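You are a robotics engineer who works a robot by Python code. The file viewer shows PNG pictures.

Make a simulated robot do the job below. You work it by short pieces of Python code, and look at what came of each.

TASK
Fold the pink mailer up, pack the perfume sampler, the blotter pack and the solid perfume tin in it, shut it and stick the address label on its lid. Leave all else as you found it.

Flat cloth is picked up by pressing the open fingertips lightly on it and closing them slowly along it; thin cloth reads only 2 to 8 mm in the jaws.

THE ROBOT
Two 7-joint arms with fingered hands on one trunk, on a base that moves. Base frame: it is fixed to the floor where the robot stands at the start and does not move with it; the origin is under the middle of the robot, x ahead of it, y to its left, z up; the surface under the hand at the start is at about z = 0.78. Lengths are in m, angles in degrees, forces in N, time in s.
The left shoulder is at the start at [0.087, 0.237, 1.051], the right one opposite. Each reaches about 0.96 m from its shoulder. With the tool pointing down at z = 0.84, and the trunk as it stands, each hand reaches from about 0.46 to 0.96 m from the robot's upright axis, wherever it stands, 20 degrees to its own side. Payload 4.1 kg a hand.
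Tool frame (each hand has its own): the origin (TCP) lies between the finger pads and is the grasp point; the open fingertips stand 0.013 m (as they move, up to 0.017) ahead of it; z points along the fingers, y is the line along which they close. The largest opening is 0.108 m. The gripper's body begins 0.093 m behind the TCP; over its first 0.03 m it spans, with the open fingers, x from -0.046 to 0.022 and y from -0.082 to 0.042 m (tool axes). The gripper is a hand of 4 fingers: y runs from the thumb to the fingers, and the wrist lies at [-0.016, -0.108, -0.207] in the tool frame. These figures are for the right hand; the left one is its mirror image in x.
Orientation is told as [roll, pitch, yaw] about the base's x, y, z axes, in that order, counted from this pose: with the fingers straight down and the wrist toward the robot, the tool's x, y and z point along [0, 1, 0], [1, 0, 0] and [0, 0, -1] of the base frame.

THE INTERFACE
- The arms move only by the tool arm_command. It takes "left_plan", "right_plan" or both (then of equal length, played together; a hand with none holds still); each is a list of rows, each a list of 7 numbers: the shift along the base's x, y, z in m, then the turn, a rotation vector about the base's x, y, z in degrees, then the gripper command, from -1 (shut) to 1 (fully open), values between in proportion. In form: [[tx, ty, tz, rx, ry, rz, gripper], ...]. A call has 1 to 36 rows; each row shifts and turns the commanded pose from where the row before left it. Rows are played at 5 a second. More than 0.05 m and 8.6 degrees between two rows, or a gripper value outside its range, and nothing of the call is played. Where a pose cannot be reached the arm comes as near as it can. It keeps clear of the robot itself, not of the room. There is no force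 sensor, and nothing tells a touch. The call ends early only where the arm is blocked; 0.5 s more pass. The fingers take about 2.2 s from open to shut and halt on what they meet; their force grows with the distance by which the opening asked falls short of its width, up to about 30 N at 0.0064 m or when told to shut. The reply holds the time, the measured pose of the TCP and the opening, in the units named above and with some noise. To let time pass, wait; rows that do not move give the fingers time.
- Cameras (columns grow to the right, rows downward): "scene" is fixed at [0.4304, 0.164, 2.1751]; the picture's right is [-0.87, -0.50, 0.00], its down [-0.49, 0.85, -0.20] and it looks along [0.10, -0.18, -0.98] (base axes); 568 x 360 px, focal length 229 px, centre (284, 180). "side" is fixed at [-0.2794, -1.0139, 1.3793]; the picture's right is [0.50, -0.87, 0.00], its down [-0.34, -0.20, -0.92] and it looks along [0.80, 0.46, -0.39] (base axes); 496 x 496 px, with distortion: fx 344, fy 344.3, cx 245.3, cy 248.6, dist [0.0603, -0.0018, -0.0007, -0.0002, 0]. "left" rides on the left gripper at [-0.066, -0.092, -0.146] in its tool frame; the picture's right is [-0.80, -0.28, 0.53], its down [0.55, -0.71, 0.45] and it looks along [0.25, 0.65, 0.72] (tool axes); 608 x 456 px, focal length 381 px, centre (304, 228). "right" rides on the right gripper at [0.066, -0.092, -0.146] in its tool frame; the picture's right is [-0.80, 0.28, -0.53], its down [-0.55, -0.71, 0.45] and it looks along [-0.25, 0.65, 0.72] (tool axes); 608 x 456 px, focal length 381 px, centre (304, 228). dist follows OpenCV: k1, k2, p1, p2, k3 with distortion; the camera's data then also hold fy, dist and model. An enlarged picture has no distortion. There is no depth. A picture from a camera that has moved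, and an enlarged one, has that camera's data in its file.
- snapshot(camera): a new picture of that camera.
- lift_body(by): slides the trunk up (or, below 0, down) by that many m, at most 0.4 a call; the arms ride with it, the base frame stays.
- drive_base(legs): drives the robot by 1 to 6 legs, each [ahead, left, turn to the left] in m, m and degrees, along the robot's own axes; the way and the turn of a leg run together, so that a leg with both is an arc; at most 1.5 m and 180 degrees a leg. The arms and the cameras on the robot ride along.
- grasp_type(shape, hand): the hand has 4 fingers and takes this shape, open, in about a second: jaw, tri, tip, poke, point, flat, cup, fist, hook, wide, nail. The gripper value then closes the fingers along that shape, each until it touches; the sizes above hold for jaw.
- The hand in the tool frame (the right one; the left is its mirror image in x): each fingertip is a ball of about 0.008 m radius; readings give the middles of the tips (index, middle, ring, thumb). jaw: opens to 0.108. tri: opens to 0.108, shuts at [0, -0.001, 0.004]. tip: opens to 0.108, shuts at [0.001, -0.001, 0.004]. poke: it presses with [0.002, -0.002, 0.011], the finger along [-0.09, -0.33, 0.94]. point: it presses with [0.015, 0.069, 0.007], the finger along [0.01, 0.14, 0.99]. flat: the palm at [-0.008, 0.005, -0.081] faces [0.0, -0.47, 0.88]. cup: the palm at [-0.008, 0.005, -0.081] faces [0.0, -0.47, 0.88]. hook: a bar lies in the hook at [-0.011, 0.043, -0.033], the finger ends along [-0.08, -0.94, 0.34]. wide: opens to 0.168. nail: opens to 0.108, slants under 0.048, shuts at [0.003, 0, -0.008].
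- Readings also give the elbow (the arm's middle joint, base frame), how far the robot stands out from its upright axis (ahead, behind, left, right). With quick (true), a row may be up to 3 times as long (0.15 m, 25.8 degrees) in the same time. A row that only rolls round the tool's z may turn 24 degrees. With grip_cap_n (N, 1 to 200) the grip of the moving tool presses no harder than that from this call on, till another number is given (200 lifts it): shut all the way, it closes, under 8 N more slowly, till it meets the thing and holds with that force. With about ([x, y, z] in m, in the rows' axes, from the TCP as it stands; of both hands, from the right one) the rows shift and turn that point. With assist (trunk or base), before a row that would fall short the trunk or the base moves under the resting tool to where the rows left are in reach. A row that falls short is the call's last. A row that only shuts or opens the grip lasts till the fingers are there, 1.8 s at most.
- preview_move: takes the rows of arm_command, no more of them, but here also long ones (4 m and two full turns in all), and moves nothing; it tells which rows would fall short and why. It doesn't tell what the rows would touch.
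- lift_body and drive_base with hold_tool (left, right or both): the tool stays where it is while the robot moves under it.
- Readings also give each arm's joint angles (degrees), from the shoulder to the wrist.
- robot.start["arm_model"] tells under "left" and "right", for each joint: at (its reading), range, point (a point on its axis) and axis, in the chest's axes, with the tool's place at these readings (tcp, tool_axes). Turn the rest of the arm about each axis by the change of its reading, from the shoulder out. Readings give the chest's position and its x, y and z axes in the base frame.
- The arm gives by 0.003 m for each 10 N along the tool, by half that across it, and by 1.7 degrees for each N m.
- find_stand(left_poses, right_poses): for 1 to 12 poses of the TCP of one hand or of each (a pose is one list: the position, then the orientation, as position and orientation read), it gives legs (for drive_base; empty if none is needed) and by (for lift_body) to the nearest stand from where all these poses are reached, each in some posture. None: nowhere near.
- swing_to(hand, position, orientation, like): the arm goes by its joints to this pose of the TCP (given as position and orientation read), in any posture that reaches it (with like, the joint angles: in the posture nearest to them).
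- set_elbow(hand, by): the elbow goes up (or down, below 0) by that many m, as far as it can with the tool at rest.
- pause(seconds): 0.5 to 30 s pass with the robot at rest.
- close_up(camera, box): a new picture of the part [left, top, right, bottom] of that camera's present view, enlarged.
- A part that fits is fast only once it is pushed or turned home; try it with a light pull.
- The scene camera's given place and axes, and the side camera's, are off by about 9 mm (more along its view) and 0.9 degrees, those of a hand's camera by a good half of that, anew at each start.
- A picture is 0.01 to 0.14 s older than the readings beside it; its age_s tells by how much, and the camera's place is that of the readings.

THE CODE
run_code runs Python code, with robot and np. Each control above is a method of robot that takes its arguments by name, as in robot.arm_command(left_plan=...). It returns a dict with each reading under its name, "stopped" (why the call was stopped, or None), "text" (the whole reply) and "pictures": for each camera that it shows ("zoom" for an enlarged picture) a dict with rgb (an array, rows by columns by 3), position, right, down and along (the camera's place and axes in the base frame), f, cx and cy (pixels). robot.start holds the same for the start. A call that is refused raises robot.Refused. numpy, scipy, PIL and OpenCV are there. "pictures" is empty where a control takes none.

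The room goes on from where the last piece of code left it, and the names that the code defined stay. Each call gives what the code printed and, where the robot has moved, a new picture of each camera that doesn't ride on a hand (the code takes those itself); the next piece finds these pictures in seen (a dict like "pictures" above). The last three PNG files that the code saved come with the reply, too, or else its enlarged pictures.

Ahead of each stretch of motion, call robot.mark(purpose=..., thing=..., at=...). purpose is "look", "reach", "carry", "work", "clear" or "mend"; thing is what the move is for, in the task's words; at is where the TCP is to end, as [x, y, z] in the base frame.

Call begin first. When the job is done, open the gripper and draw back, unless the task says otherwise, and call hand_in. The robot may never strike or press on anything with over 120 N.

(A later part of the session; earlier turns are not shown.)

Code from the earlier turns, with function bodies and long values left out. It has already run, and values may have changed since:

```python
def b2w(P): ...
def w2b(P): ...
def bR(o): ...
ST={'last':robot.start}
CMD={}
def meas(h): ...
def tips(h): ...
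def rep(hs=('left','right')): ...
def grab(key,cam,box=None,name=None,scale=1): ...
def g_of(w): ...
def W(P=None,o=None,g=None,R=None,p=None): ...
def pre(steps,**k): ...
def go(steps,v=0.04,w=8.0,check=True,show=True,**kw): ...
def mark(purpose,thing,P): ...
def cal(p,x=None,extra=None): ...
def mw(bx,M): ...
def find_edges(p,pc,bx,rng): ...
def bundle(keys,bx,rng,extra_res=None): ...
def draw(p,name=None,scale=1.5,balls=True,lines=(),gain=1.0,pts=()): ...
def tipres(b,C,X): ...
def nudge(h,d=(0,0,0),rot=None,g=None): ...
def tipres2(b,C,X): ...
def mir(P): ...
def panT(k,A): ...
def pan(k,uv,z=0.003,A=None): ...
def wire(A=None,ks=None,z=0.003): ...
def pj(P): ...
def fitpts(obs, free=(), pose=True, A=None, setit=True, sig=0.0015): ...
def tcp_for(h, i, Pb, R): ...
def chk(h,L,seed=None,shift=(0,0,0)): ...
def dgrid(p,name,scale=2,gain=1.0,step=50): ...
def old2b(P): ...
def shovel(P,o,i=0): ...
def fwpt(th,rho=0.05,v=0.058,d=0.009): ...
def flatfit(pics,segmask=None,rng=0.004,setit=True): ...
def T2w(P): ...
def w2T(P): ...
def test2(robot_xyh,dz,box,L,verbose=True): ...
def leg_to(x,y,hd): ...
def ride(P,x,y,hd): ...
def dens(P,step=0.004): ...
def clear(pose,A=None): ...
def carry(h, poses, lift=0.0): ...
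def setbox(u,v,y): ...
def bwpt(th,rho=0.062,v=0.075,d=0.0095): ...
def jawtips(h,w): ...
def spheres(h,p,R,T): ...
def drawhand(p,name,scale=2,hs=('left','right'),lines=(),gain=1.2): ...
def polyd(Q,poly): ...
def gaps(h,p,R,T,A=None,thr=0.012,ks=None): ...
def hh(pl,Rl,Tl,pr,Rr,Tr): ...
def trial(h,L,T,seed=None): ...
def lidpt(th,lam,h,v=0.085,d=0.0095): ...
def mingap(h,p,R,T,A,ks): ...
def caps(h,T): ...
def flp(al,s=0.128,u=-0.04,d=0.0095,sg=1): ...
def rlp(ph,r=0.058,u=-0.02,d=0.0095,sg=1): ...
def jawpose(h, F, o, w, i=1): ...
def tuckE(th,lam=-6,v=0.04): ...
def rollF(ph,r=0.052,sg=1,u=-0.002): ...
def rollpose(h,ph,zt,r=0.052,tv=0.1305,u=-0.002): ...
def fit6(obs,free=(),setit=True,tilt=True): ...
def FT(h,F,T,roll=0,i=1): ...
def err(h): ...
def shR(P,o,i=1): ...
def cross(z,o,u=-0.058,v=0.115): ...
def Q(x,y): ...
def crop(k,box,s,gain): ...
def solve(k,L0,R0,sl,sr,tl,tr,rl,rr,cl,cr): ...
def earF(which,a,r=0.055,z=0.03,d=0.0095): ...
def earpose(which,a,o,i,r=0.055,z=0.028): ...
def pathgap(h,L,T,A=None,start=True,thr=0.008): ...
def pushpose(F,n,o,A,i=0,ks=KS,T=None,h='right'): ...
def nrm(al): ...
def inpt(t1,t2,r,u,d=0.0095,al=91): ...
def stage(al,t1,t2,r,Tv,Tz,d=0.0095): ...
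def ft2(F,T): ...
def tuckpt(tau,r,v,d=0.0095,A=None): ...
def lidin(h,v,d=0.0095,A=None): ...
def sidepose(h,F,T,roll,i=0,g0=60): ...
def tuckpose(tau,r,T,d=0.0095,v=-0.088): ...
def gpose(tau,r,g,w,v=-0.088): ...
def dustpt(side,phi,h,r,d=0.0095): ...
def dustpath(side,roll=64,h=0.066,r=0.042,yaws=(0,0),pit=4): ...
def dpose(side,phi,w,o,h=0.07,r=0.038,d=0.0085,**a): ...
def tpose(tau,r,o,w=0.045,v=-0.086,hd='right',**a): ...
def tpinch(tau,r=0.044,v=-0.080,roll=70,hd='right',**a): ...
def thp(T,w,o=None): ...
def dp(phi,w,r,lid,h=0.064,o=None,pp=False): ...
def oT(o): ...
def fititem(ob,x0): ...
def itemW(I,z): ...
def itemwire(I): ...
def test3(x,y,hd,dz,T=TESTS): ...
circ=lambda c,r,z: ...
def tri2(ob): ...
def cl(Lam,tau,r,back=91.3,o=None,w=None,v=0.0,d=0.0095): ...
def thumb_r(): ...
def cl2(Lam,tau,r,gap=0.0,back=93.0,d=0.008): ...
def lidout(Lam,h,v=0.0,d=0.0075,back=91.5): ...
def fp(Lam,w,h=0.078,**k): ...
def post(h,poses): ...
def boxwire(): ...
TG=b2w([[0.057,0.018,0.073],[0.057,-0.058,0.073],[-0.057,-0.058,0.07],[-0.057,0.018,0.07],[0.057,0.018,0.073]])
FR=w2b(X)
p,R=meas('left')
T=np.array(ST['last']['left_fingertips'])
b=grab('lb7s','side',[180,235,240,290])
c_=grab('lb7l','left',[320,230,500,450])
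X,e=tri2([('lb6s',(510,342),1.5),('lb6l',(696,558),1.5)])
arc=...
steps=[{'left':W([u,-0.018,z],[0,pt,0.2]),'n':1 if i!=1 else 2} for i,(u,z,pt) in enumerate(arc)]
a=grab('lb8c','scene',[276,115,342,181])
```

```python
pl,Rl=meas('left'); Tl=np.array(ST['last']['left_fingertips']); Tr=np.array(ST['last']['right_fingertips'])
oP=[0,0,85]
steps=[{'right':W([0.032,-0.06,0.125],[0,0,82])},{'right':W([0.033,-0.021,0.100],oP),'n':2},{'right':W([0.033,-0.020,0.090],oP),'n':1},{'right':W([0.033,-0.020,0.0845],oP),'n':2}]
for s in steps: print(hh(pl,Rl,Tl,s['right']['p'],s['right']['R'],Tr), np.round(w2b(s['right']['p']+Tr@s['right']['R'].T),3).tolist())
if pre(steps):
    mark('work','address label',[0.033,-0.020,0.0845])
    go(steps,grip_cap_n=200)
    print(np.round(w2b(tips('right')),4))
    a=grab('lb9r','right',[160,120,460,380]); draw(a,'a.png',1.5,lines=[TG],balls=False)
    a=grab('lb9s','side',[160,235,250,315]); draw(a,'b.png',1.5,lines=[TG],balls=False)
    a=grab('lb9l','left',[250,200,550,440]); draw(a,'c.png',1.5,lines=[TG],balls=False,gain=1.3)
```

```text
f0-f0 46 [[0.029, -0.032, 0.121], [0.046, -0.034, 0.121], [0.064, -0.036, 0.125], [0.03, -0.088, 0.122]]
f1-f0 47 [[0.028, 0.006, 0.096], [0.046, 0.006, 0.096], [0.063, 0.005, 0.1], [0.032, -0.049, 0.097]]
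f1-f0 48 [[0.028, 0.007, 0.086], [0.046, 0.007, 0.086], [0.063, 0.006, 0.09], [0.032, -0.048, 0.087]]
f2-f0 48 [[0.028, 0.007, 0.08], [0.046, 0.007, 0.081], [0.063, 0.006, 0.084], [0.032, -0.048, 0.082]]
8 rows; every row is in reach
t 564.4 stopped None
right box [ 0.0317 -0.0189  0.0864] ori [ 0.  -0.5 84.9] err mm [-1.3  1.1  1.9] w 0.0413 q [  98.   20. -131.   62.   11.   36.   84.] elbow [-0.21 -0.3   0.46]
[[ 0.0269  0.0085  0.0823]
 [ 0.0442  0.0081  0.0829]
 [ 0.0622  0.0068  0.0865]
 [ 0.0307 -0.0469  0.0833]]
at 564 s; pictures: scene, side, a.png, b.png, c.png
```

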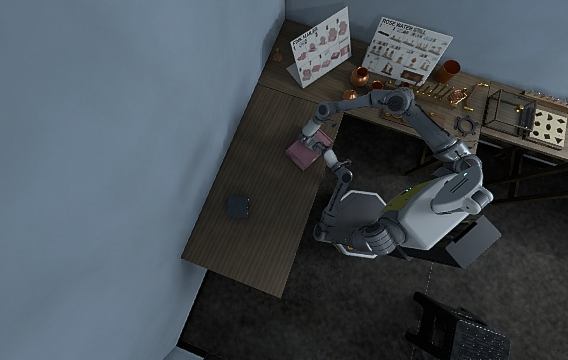

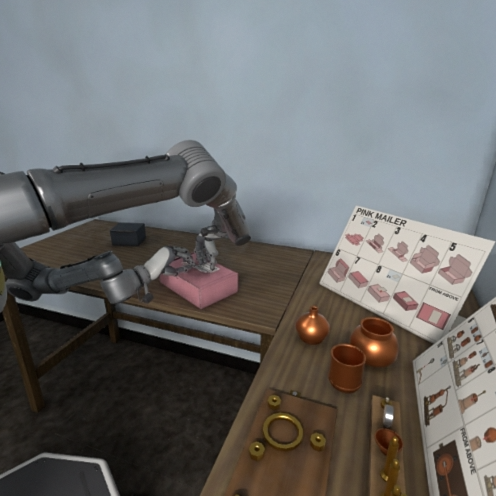

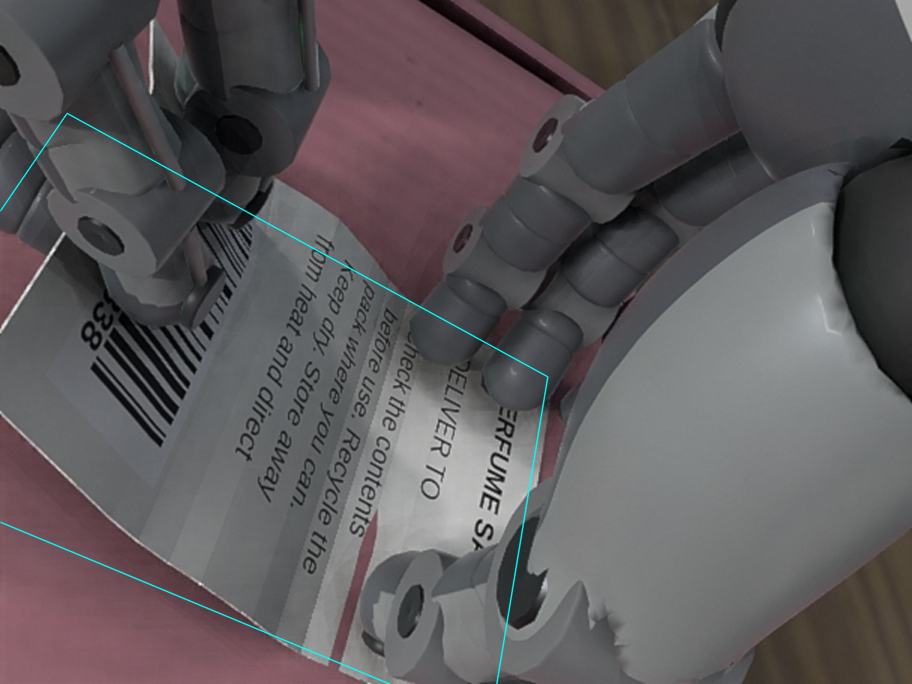

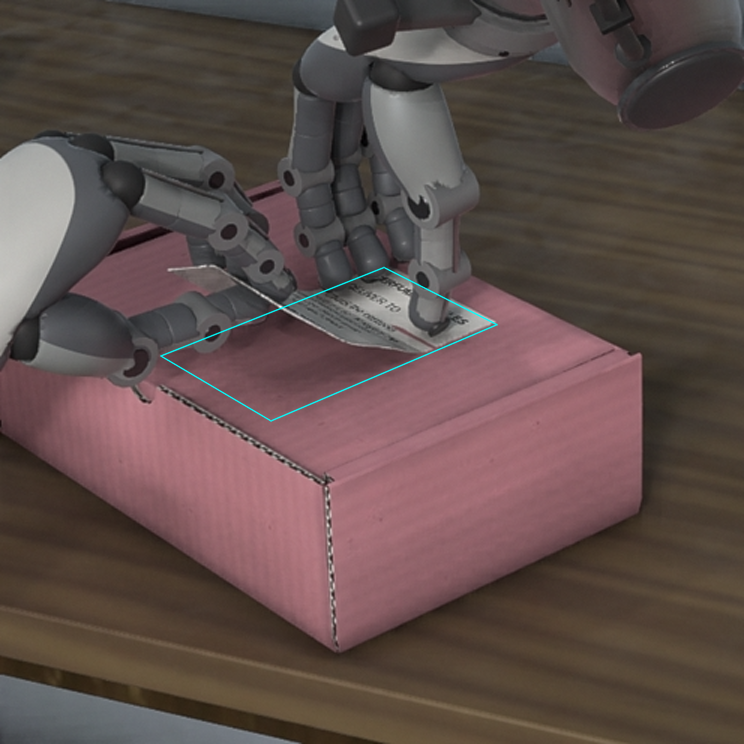

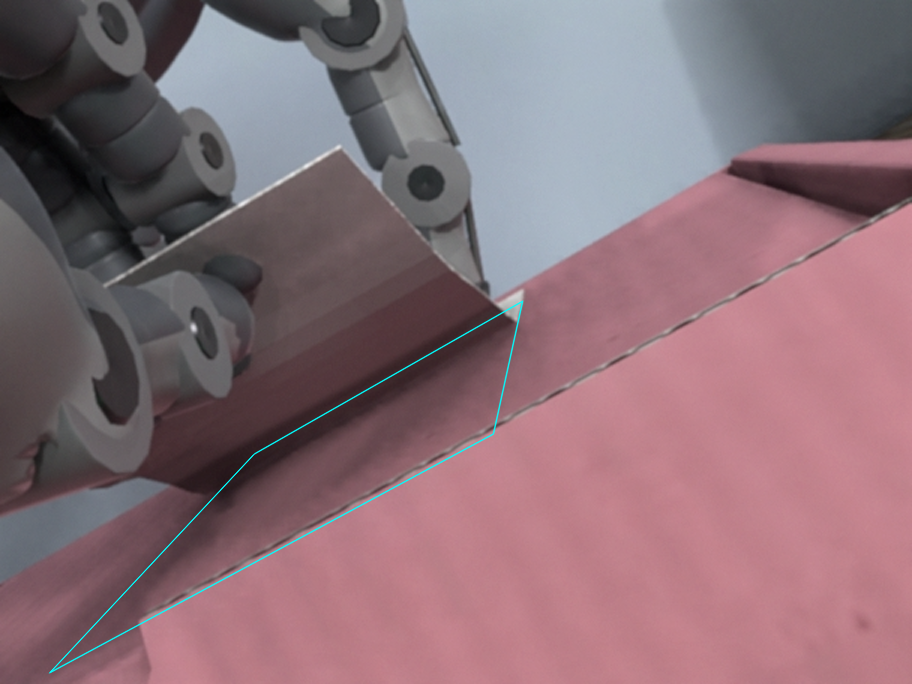

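```python
steps=[{'left':W(g=g_of(0.016)),'n':1},{'left':W([-0.050,-0.018,0.107],g=g_of(0.018)),'n':2},{'left':W([-0.075,-0.016,0.112],[0,-60,0],g=g_of(0.022)),'n':2},{'left':W([-0.105,-0.005,0.122],[0,-57,-4],g=g_of(0.035)),'n':2}]
post('left',[(s['left']['p'],s['left'].get('R',CMD['left']['R'])) for s in steps[1:]])
if pre(steps):
    mark('clear','address label',[-0.105,-0.005,0.122])
    go(steps); rep(('right',))
    a=grab('lb10r','right',[60,120,420,420]); draw(a,'a.png',1.5,lines=[TG],balls=False)
    a=grab('lb10s','side',[150,235,250,320]); draw(a,'b.png',1.5,balls=False)
    a=grab('lb10l','left',[250,200,600,456]); draw(a,'c.png',1.5,balls=False,gain=1.3)
```

```text
left [  12.   21.  -44.  124.  118.   63. -113.] e 0.000 0.0 margin 20 elbow [0.211 0.069 0.839] wrist [ 0.278 -0.264  0.89 ]
left [  10.   22.  -45.  128.  120.   66. -116.] e 0.000 0.0 margin 16 elbow [0.202 0.078 0.838] wrist [ 0.255 -0.255  0.903]
left [  11.   29.  -47.  136.  127.   70. -117.] e 0.000 0.0 margin 8 elbow [0.225 0.115 0.857] wrist [ 0.236 -0.221  0.925]
7 rows; every row is in reach
t 567.1 stopped None
left box [-0.1043 -0.0074  0.1231] ori [  0.2 -56.9  -4.1] err mm [ 0.7 -2.4  1.1] w 0.0374 q [   9.   27.  -46.  136.  127.   68. -119.] elbow [-0.45  0.34  0.07]
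t 567.1 stopped None
right box [ 0.0316 -0.019   0.0861] ori [ 0.  -0.4 84.9] err mm [-1.4  1.   1.6] w 0.042 q [  98.   19. -131.   62.   11.   36.   84.] elbow [-0.21 -0.3   0.46]
at 567 s; pictures: scene, side, a.png, b.png, c.png
```

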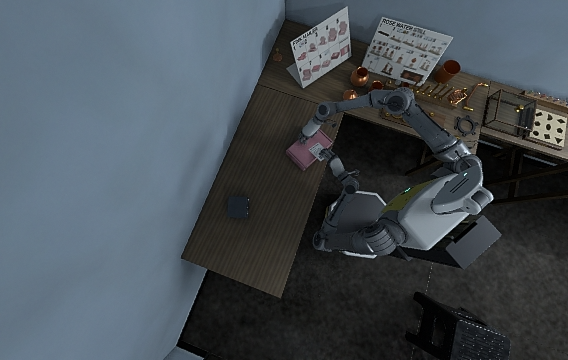

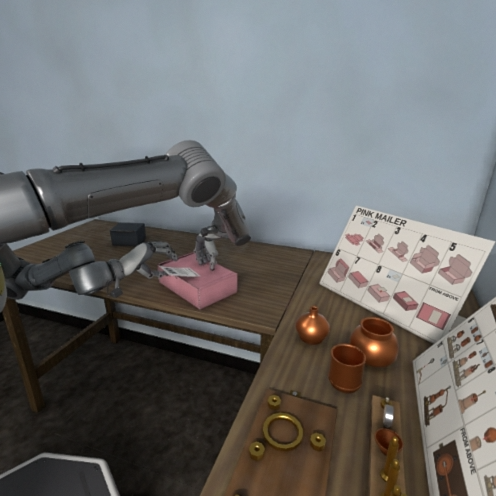

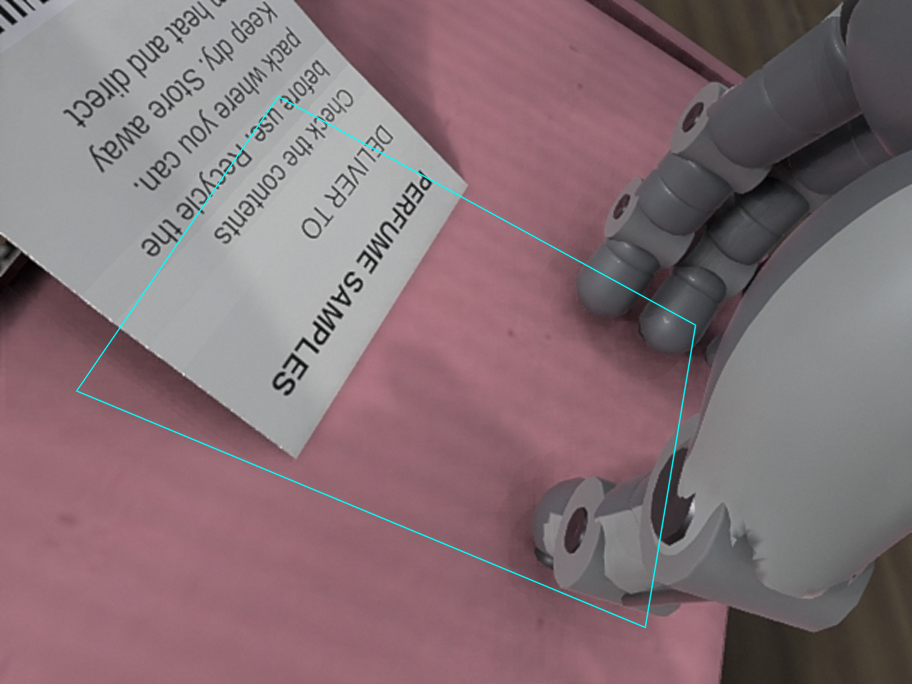

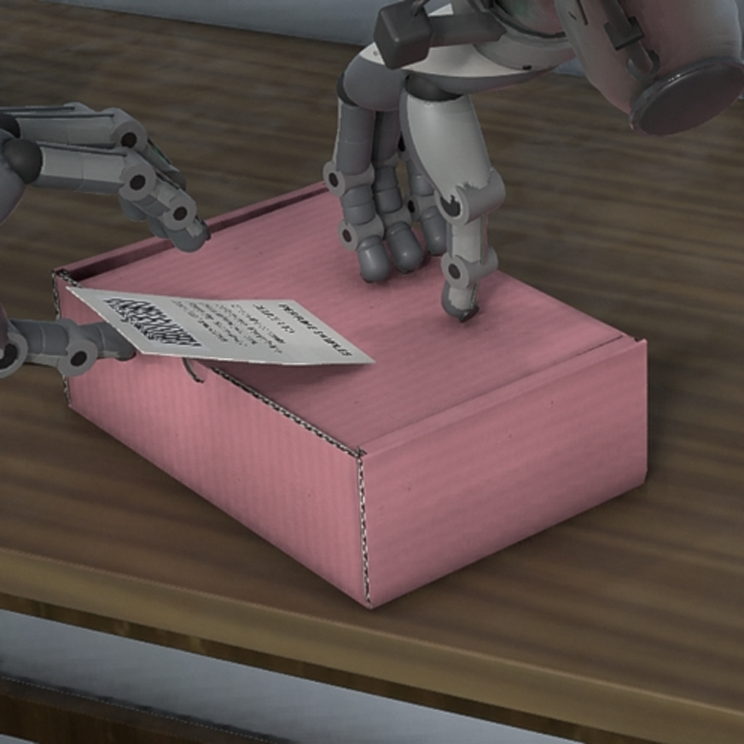

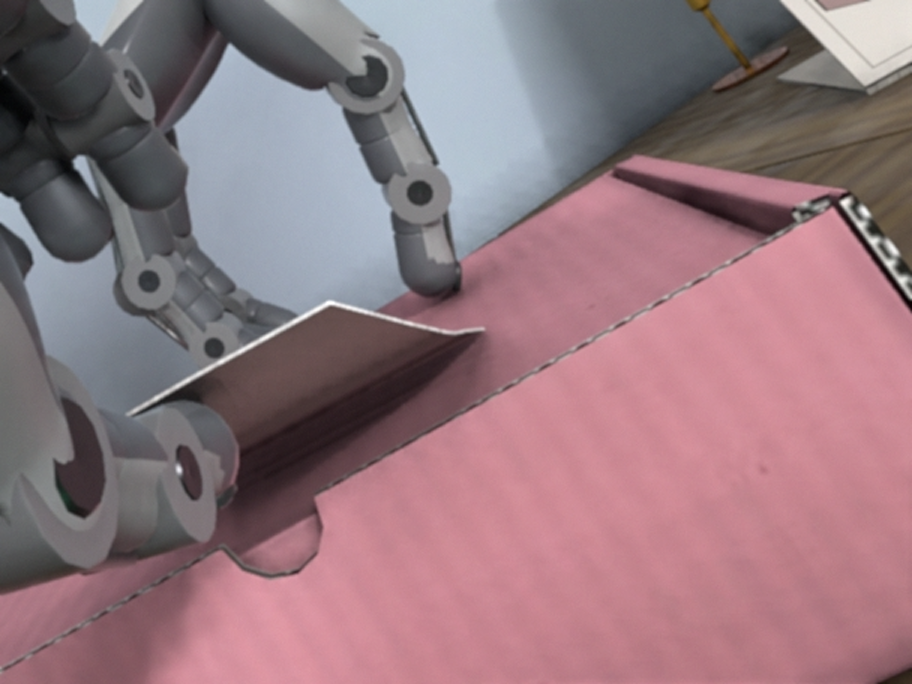

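```python
for k,ob in {'farR':[('lb10s',(375,363),1.5),('lb10r',(297,459),1.5),('lb10l',(484,328),1.5)],'farL':[('lb10s',(301,300),1.5),('lb10r',(467,186),1.5)],'nearR':[('lb10s',(141,353),1.5),('lb10l',(329,302),1.5)]}.items():
    X,e=tri2(ob); print(k,np.round(w2b(X),4),round(e*1000,1))
print(np.round(w2b(tips('left')),4)); print(np.round(w2b(tips('right')),4))
a=grab('lb11r','right',[0,0,260,260]); draw(a,'a.png',1.5,balls=True,gain=1.2)
a=grab('lb11s','side',[150,255,205,295]); draw(a,'b.png',1.5,balls=True)
a=grab('lb11l','left',[240,280,460,440]); draw(a,'c.png',1.5,balls=False,gain=1.5)
```

```text
farR [-0.021  -0.0531  0.0709] 1.7
farL [-0.0115  0.0189  0.0741] 0.4
nearR [-0.1297 -0.04    0.109 ] 1.2
[[-0.0875 -0.0178  0.1417]
 [-0.0869  0.0017  0.1418]
 [-0.0881  0.0186  0.1441]
 [-0.1173 -0.0042  0.0989]]
[[ 0.0268  0.0085  0.082 ]
 [ 0.0441  0.0081  0.0826]
 [ 0.0621  0.0067  0.0862]
 [ 0.0306 -0.047   0.083 ]]
at 567 s; pictures: a.png, b.png, c.png
```

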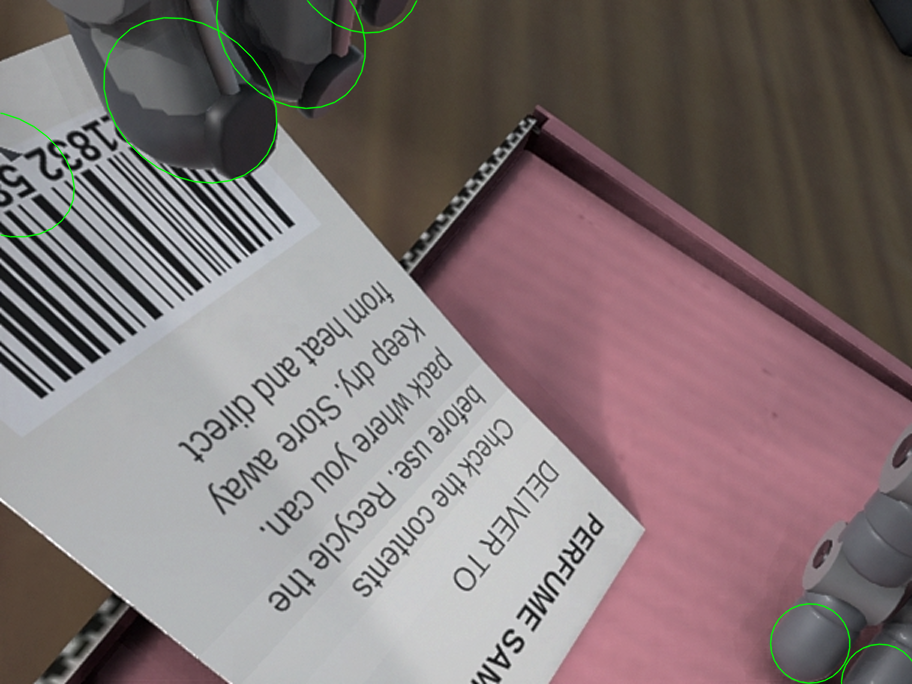

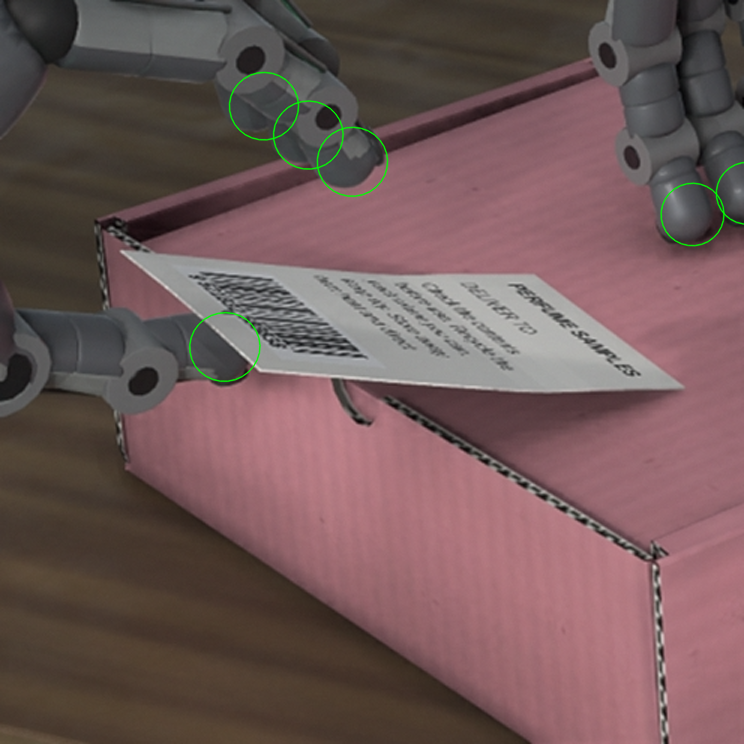

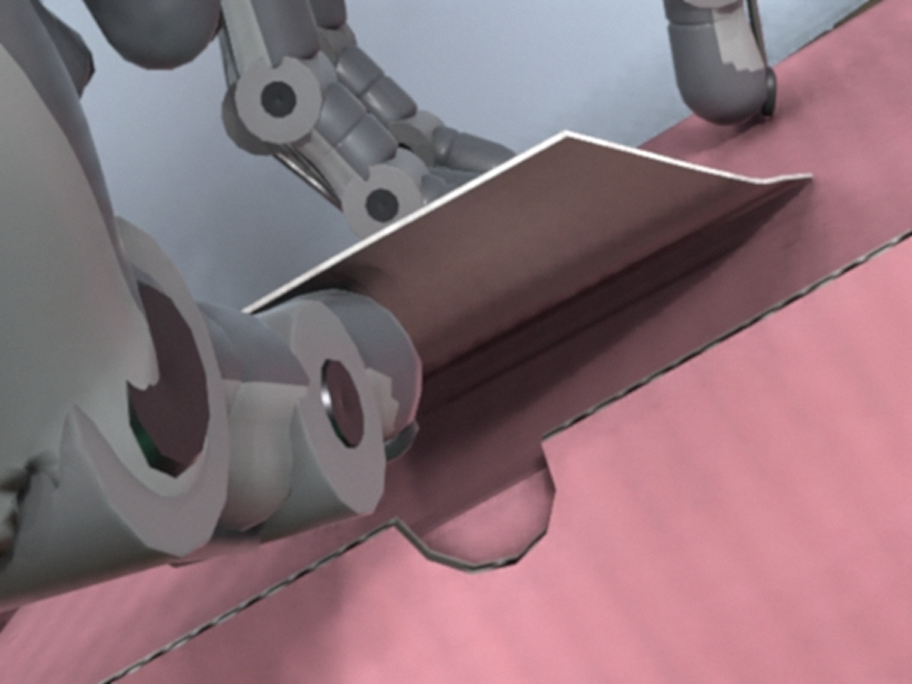

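```python
mark('mend','address label',[-0.106,-0.005,0.118])
go([{'left':W([-0.106,-0.005,0.119],g=g_of(0.02)),'right':W([0.033,-0.03,0.105]),'n':3},{'left':W([-0.106,-0.005,0.117],g=g_of(0.006)),'right':W([0.033,-0.10,0.125]),'n':3},{'left':W(g=-1),'n':1},{'left':W(g=-1),'n':2}],grip_cap_n=20)
print(np.round(w2b(tips('left')),4))
a=grab('lb12r','right'); draw(a,'a.png',1.5,balls=False,gain=1.1,lines=[TG])
a=grab('lb12s','side',[150,245,220,305]); draw(a,'b.png',1.5,balls=False)
a=grab('lb12l','left',[240,200,500,440]); draw(a,'c.png',1.5,balls=False,gain=1.5)
```

```text
t 570.6 stopped None
left box [-0.1051 -0.0075  0.1163] ori [  0.2 -57.   -4. ] err mm [ 0.9 -2.5 -0.7] w 0.0035 q [   9.   27.  -46.  135.  126.   68. -118.] elbow [-0.46  0.34  0.07]
right box [ 0.0334 -0.1002  0.1258] ori [ 0.2 -0.1 85. ] err mm [ 0.4 -0.2  0.8] w 0.042 q [ 100.   30. -131.   67.    6.   40.   83.] elbow [-0.22 -0.36  0.5 ]
[[-0.0971 -0.0162  0.1211]
 [-0.0945  0.0016  0.1218]
 [-0.1012  0.0193  0.1185]
 [-0.1067 -0.0088  0.114 ]]
at 571 s; pictures: scene, side, a.png, b.png, c.png
```

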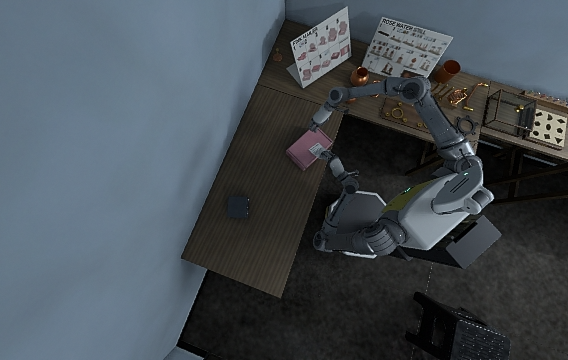

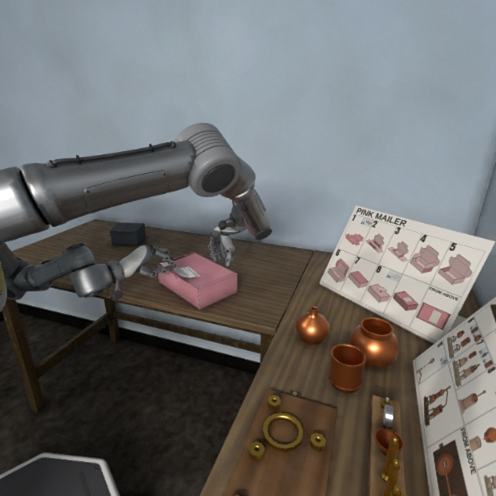

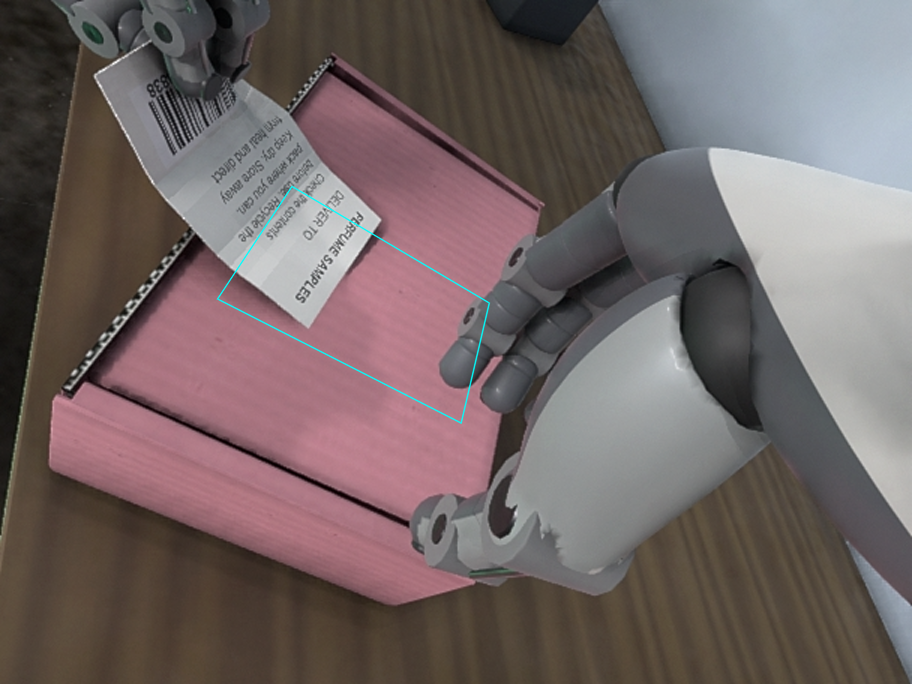

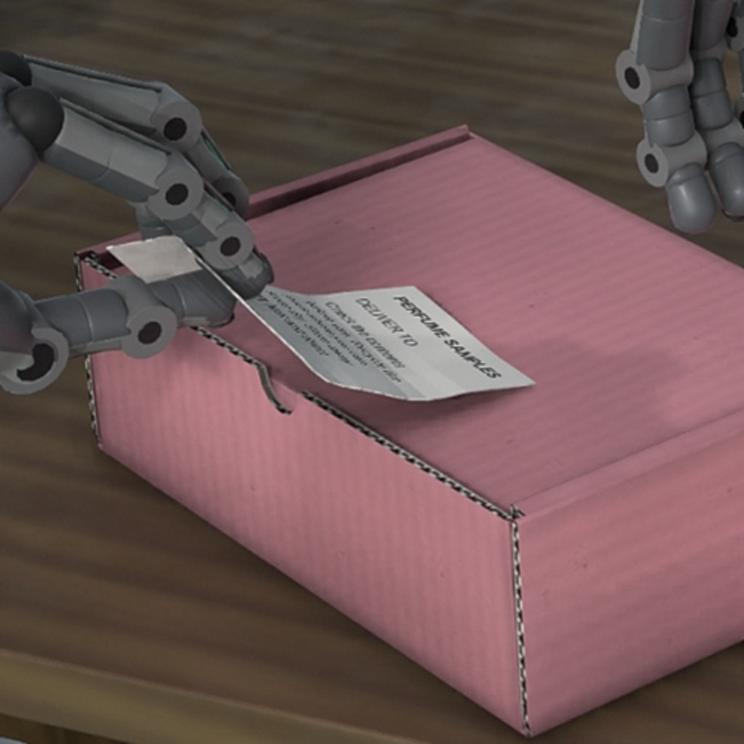

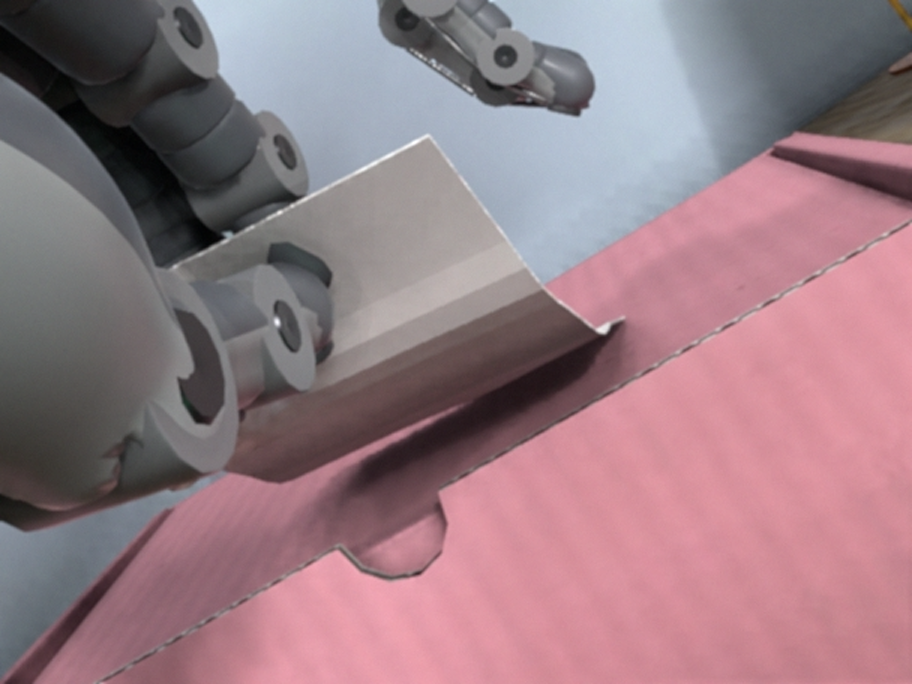

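```python
p,R=meas('left'); pb=w2b(p); C={}
for k,ob in {'farR':[('lb12s',(536,383),1.5),('lb12r',(309,327),1.5),('lb12l',(624,318),1.5)],'farL':[('lb12s',(412,287),1.5),('lb12r',(382,221),1.5)],'nearR':[('lb12r',(95,75),1.5),('lb12l',(428,136),1.5)],'h1R':[('lb12r',(156,186),1.5),('lb12s',(326,381),1.5)],'h2R':[('lb12r',(222,262),1.5),('lb12s',(420,401),1.5)]}.items():
    X,e=tri2(ob); C[k]=w2b(X); print(k,np.round(w2b(X),4),round(e*1000,1))
for a_,b_ in(('nearR','h1R'),('h1R','h2R'),('h2R','farR'),('farR','farL')):
    d=C[b_]-C[a_]; print(a_,b_,'len %.4f slope %.1f yaw %.1f'%(np.linalg.norm(d),np.degrees(np.arctan2(d[2],np.hypot(d[0],d[1]))),np.degrees(np.arctan2(d[1],d[0]))))
print(pb)
```

```text
farR [-0.0215 -0.0517  0.0721] 1.4
farL [-0.0126  0.0266  0.0744] 0.3
nearR [-0.1156 -0.0467  0.1269] 1.2
h1R [-0.0924 -0.0454  0.0961] 0.0
h2R [-0.0622 -0.0485  0.0798] 0.0
nearR h1R len 0.0386 slope -52.9 yaw 3.1
h1R h2R len 0.0344 slope -28.3 yaw -5.9
h2R farR len 0.0416 slope -10.6 yaw -4.5
farR farL len 0.0789 slope 1.7 yaw 83.5
[-0.1051 -0.0075  0.1163]
at 571 s; pictures: none, as the robot has not moved
```

```python
HV=[-0.006,-0.018,0.166]
steps=[{'left':W([-0.098,-0.007,0.138],[0,-61,-3]),'n':2},{'left':W([-0.078,-0.010,0.163],[0,-65,-2]),'n':2},{'left':W([-0.045,-0.014,0.170],[0,-68,-0.5]),'n':2},{'left':W(HV,[0,-68,0.5]),'n':3}]
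post('left',[(s['left']['p'],s['left']['R']) for s in steps])
pr_,Rr_=meas('right'); Tl=np.array(ST['last']['left_fingertips']); Tr=np.array(ST['last']['right_fingertips'])
print([hh(s['left']['p'],s['left']['R'],Tl,pr_,Rr_,Tr) for s in steps])
if pre(steps):
    mark('mend','address label',HV)
    go(steps)
    print(w2T(ST['last']['left_elbow']))
    a=grab('lb13r','right',[160,0,420,300]); draw(a,'a.png',1.5,lines=[TG],balls=False)
    a=grab('lb13s','side',[170,230,240,295]); draw(a,'b.png',1.5,lines=[TG],balls=False)
    a=grab('lb13l','left',[300,220,520,456]); draw(a,'c.png',1.5,lines=[TG],balls=False,gain=1.3)
```

```text
left [  10.   27.  -47.  135.  122.   68. -117.] e 0.000 0.0 margin 9 elbow [0.214 0.106 0.849] wrist [ 0.239 -0.229  0.923]
left [  13.   26.  -46.  134.  120.   67. -117.] e 0.000 0.0 margin 10 elbow [0.228 0.092 0.851] wrist [ 0.256 -0.241  0.931]
left [  15.   24.  -44.  128.  117.   64. -115.] e 0.000 0.0 margin 16 elbow [0.236 0.071 0.85 ] wrist [ 0.285 -0.26   0.926]
left [  18.   22.  -42.  122.  118.   63. -113.] e 0.000 0.0 margin 22 elbow [0.254 0.052 0.855] wrist [ 0.32  -0.278  0.922]
['f0-f0 108', 'f0-f0 87', 'f0-f0 57', 'f0-f0 24']
9 rows; every row is in reach
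t 572.9 stopped None
left box [-0.0053 -0.0207  0.167 ] ori [  0.3 -68.3   0. ] err mm [ 0.7 -2.7  1. ] w 0.0034 q [  19.   22.  -42.  122.  118.   63. -113.] elbow [-0.39  0.3   0.08]
[-0.2806  0.5384  0.0779]
at 573 s; pictures: scene, side, a.png, b.png, c.png
```

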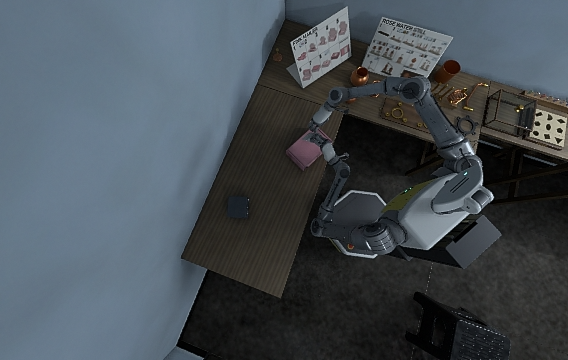

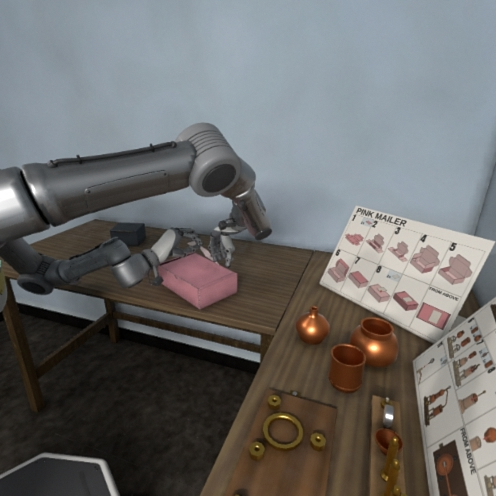

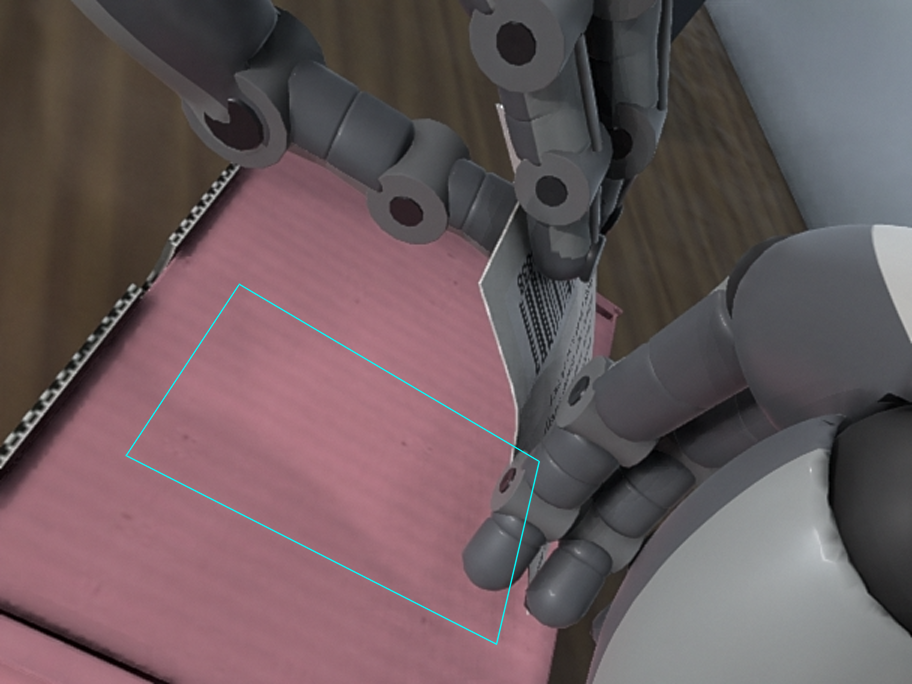

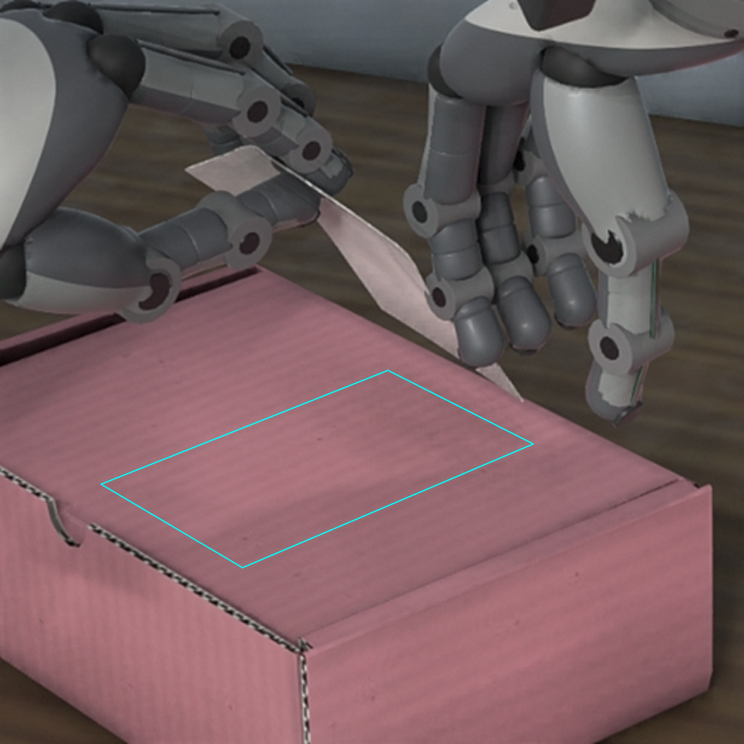

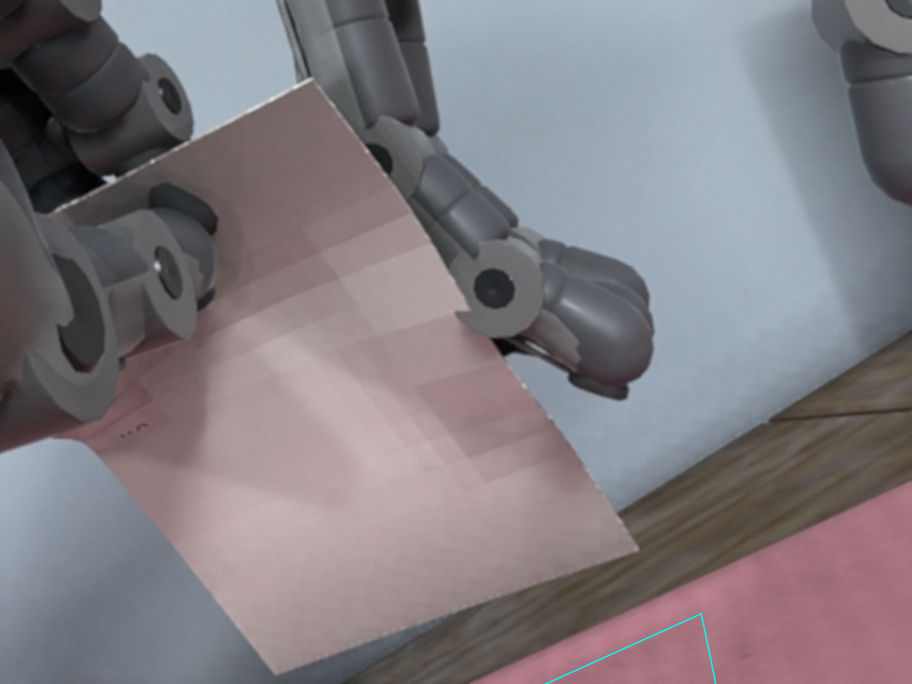

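```python
mark('mend','address label',[0.030,-0.132,0.125])
go([{'right':W([0.030,-0.132,0.125]),'n':3}])
a=grab('lb14r','right',[160,0,420,300]); draw(a,'a.png',1.5,lines=[TG],balls=False)
a=grab('lb14s','side',[170,230,240,295]); draw(a,'b.png',1.5,lines=[TG],balls=False)
a=grab('lb14l','left',[300,220,520,456]); draw(a,'c.png',1.5,lines=[TG],balls=False,gain=1.3)
```

```text
t 574.0 stopped None
right box [ 0.0284 -0.1306  0.1245] ori [ 0.2 -0.2 85. ] err mm [-1.6  1.4 -0.5] w 0.042 q [  99.   33. -131.   69.    5.   40.   82.] elbow [-0.23 -0.38  0.5 ]
at 574 s; pictures: scene, side, a.png, b.png, c.png
```

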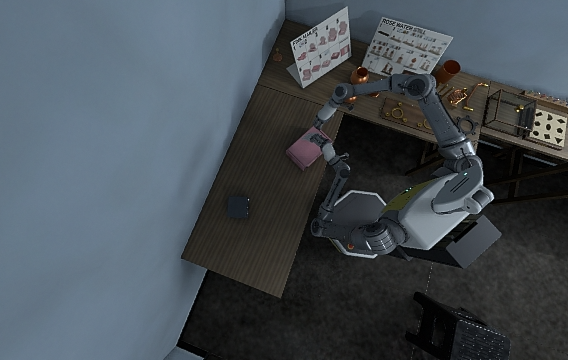

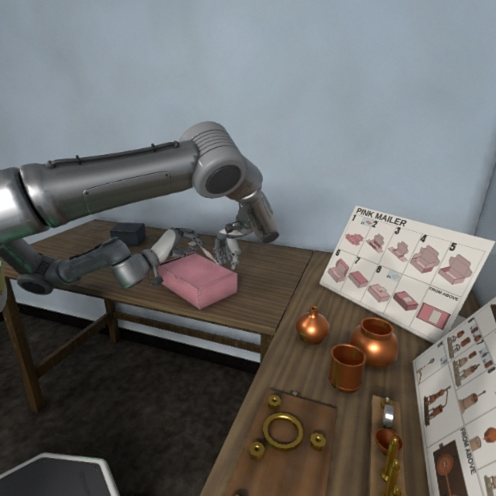

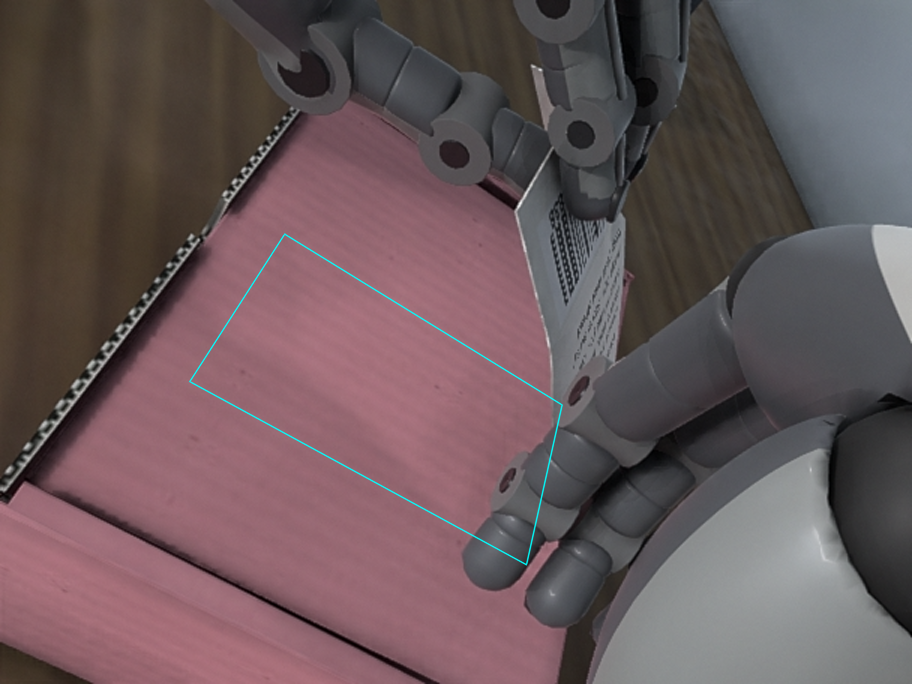

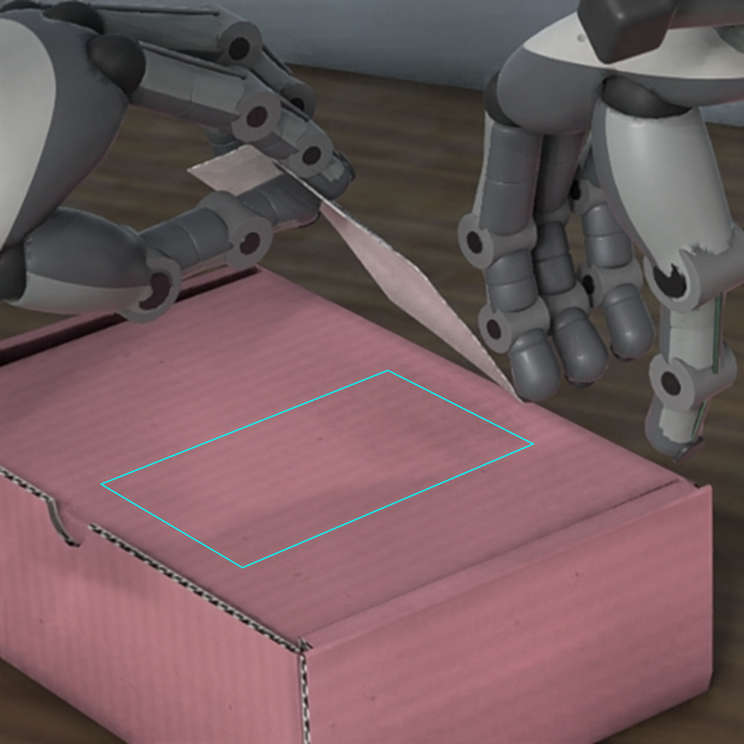

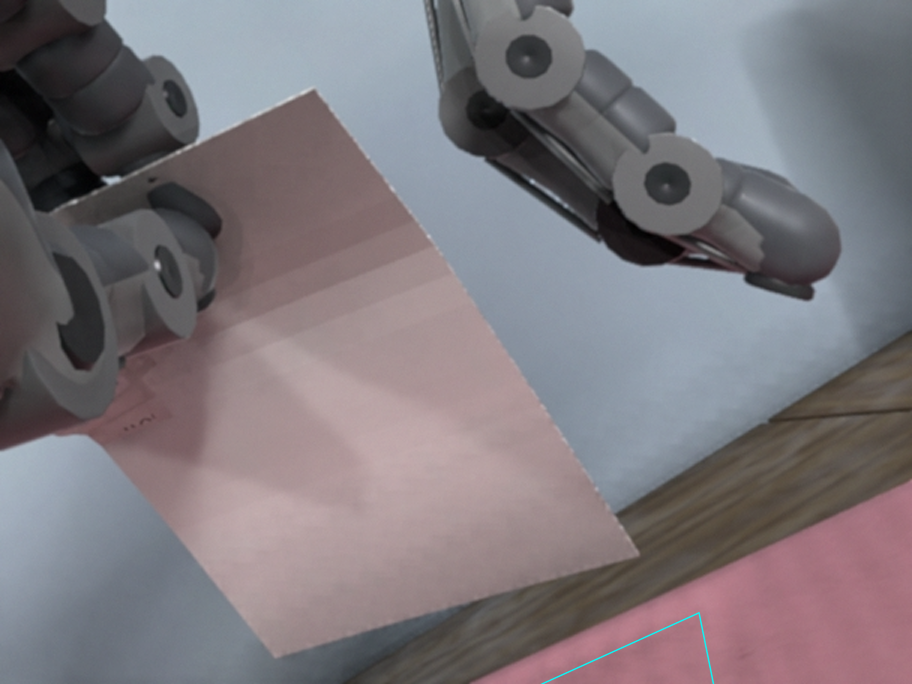

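```python
p,R=meas('left'); pb=w2b(p); C={}
for k,ob in {'farR':[('lb14s',(523,402),1.5),('lb14l',(639,555),1.5)],'farL':[('lb14s',(392,300),1.5),('lb14l',(276,658),1.5)],'nearR':[('lb14r',(516,210),1.5),('lb14l',(314,89),1.5)],'nearL':[('lb14r',(532,65),1.5),('lb14s',(188,170),1.5)]}.items():
    X,e=tri2(ob); C[k]=w2b(X); print(k,np.round(w2b(X),4),round(e*1000,1))
for a_,b_ in(('nearR','farR'),('nearL','farL'),('nearR','nearL'),('farR','farL')):
    d=C[b_]-C[a_]; print(a_,b_,'len %.4f slope %.1f yaw %.1f'%(np.linalg.norm(d),np.degrees(np.arctan2(d[2],np.hypot(d[0],d[1]))),np.degrees(np.arctan2(d[1],d[0]))))
print(pb)
a=grab('lb14c','scene',[290,120,340,170]); draw(a,'c.png',1.5,lines=[TG],balls=False,gain=1.3,pts=[b2w(v) for v in C.values()])
```

```text
farR [ 0.0566 -0.0541  0.0858] 0.8
farL [0.0631 0.0219 0.0952] 0.5
nearR [-0.0145 -0.0606  0.1737] 0.3
nearL [-0.0217  0.0105  0.1691] 0.4
nearR farR len 0.1131 slope -50.9 yaw 5.2
nearL farL len 0.1131 slope -40.8 yaw 7.7
nearR nearL len 0.0715 slope -3.6 yaw 95.8
farR farL len 0.0769 slope 7.0 yaw 85.1
[-0.0056 -0.021   0.1669]
at 574 s; pictures: c.png
```

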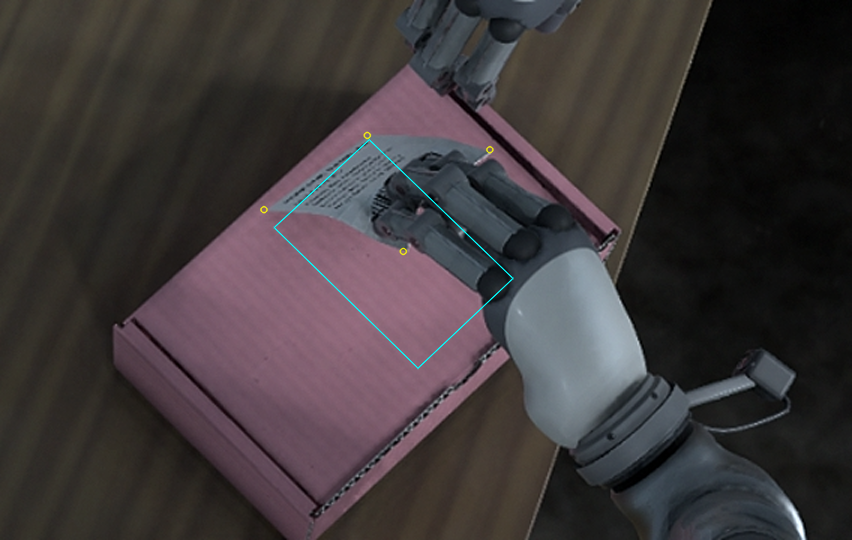

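```python
arc=[(-0.0055,0.158,-68,-2),(-0.0060,0.150,-67,-3.5),(-0.013,0.141,-65.5,-4),(-0.020,0.131,-64,-4),(-0.0255,0.121,-62,-4),(-0.029,0.111,-60,-4),(-0.031,0.103,-59,-4)]
steps=[{'left':W([u,-0.015,z],[0,pt,yw]),'n':1 if i!=1 else 2} for i,(u,z,pt,yw) in enumerate(arc)]
mark('mend','address label',[-0.031,-0.015,0.103])
go(steps)
a=grab('lb15r','right',[140,60,400,300]); draw(a,'a.png',1.5,lines=[TG],balls=False)
a=grab('lb15s','side',[165,240,235,300]); draw(a,'b.png',1.5,lines=[TG],balls=False)
a=grab('lb15c','scene',[290,120,340,170]); draw(a,'c.png',1.5,lines=[TG],balls=False,gain=1.3)
```

```text
t 576.1 stopped None
left box [-0.0291 -0.0164  0.103 ] ori [  0.6 -59.1  -4.4] err mm [ 1.9 -1.4  0. ] w 0.0024 q [  15.   26.  -43.  123.  127.   62. -112.] elbow [-0.42  0.32  0.08]
at 576 s; pictures: scene, side, a.png, b.png, c.png
```

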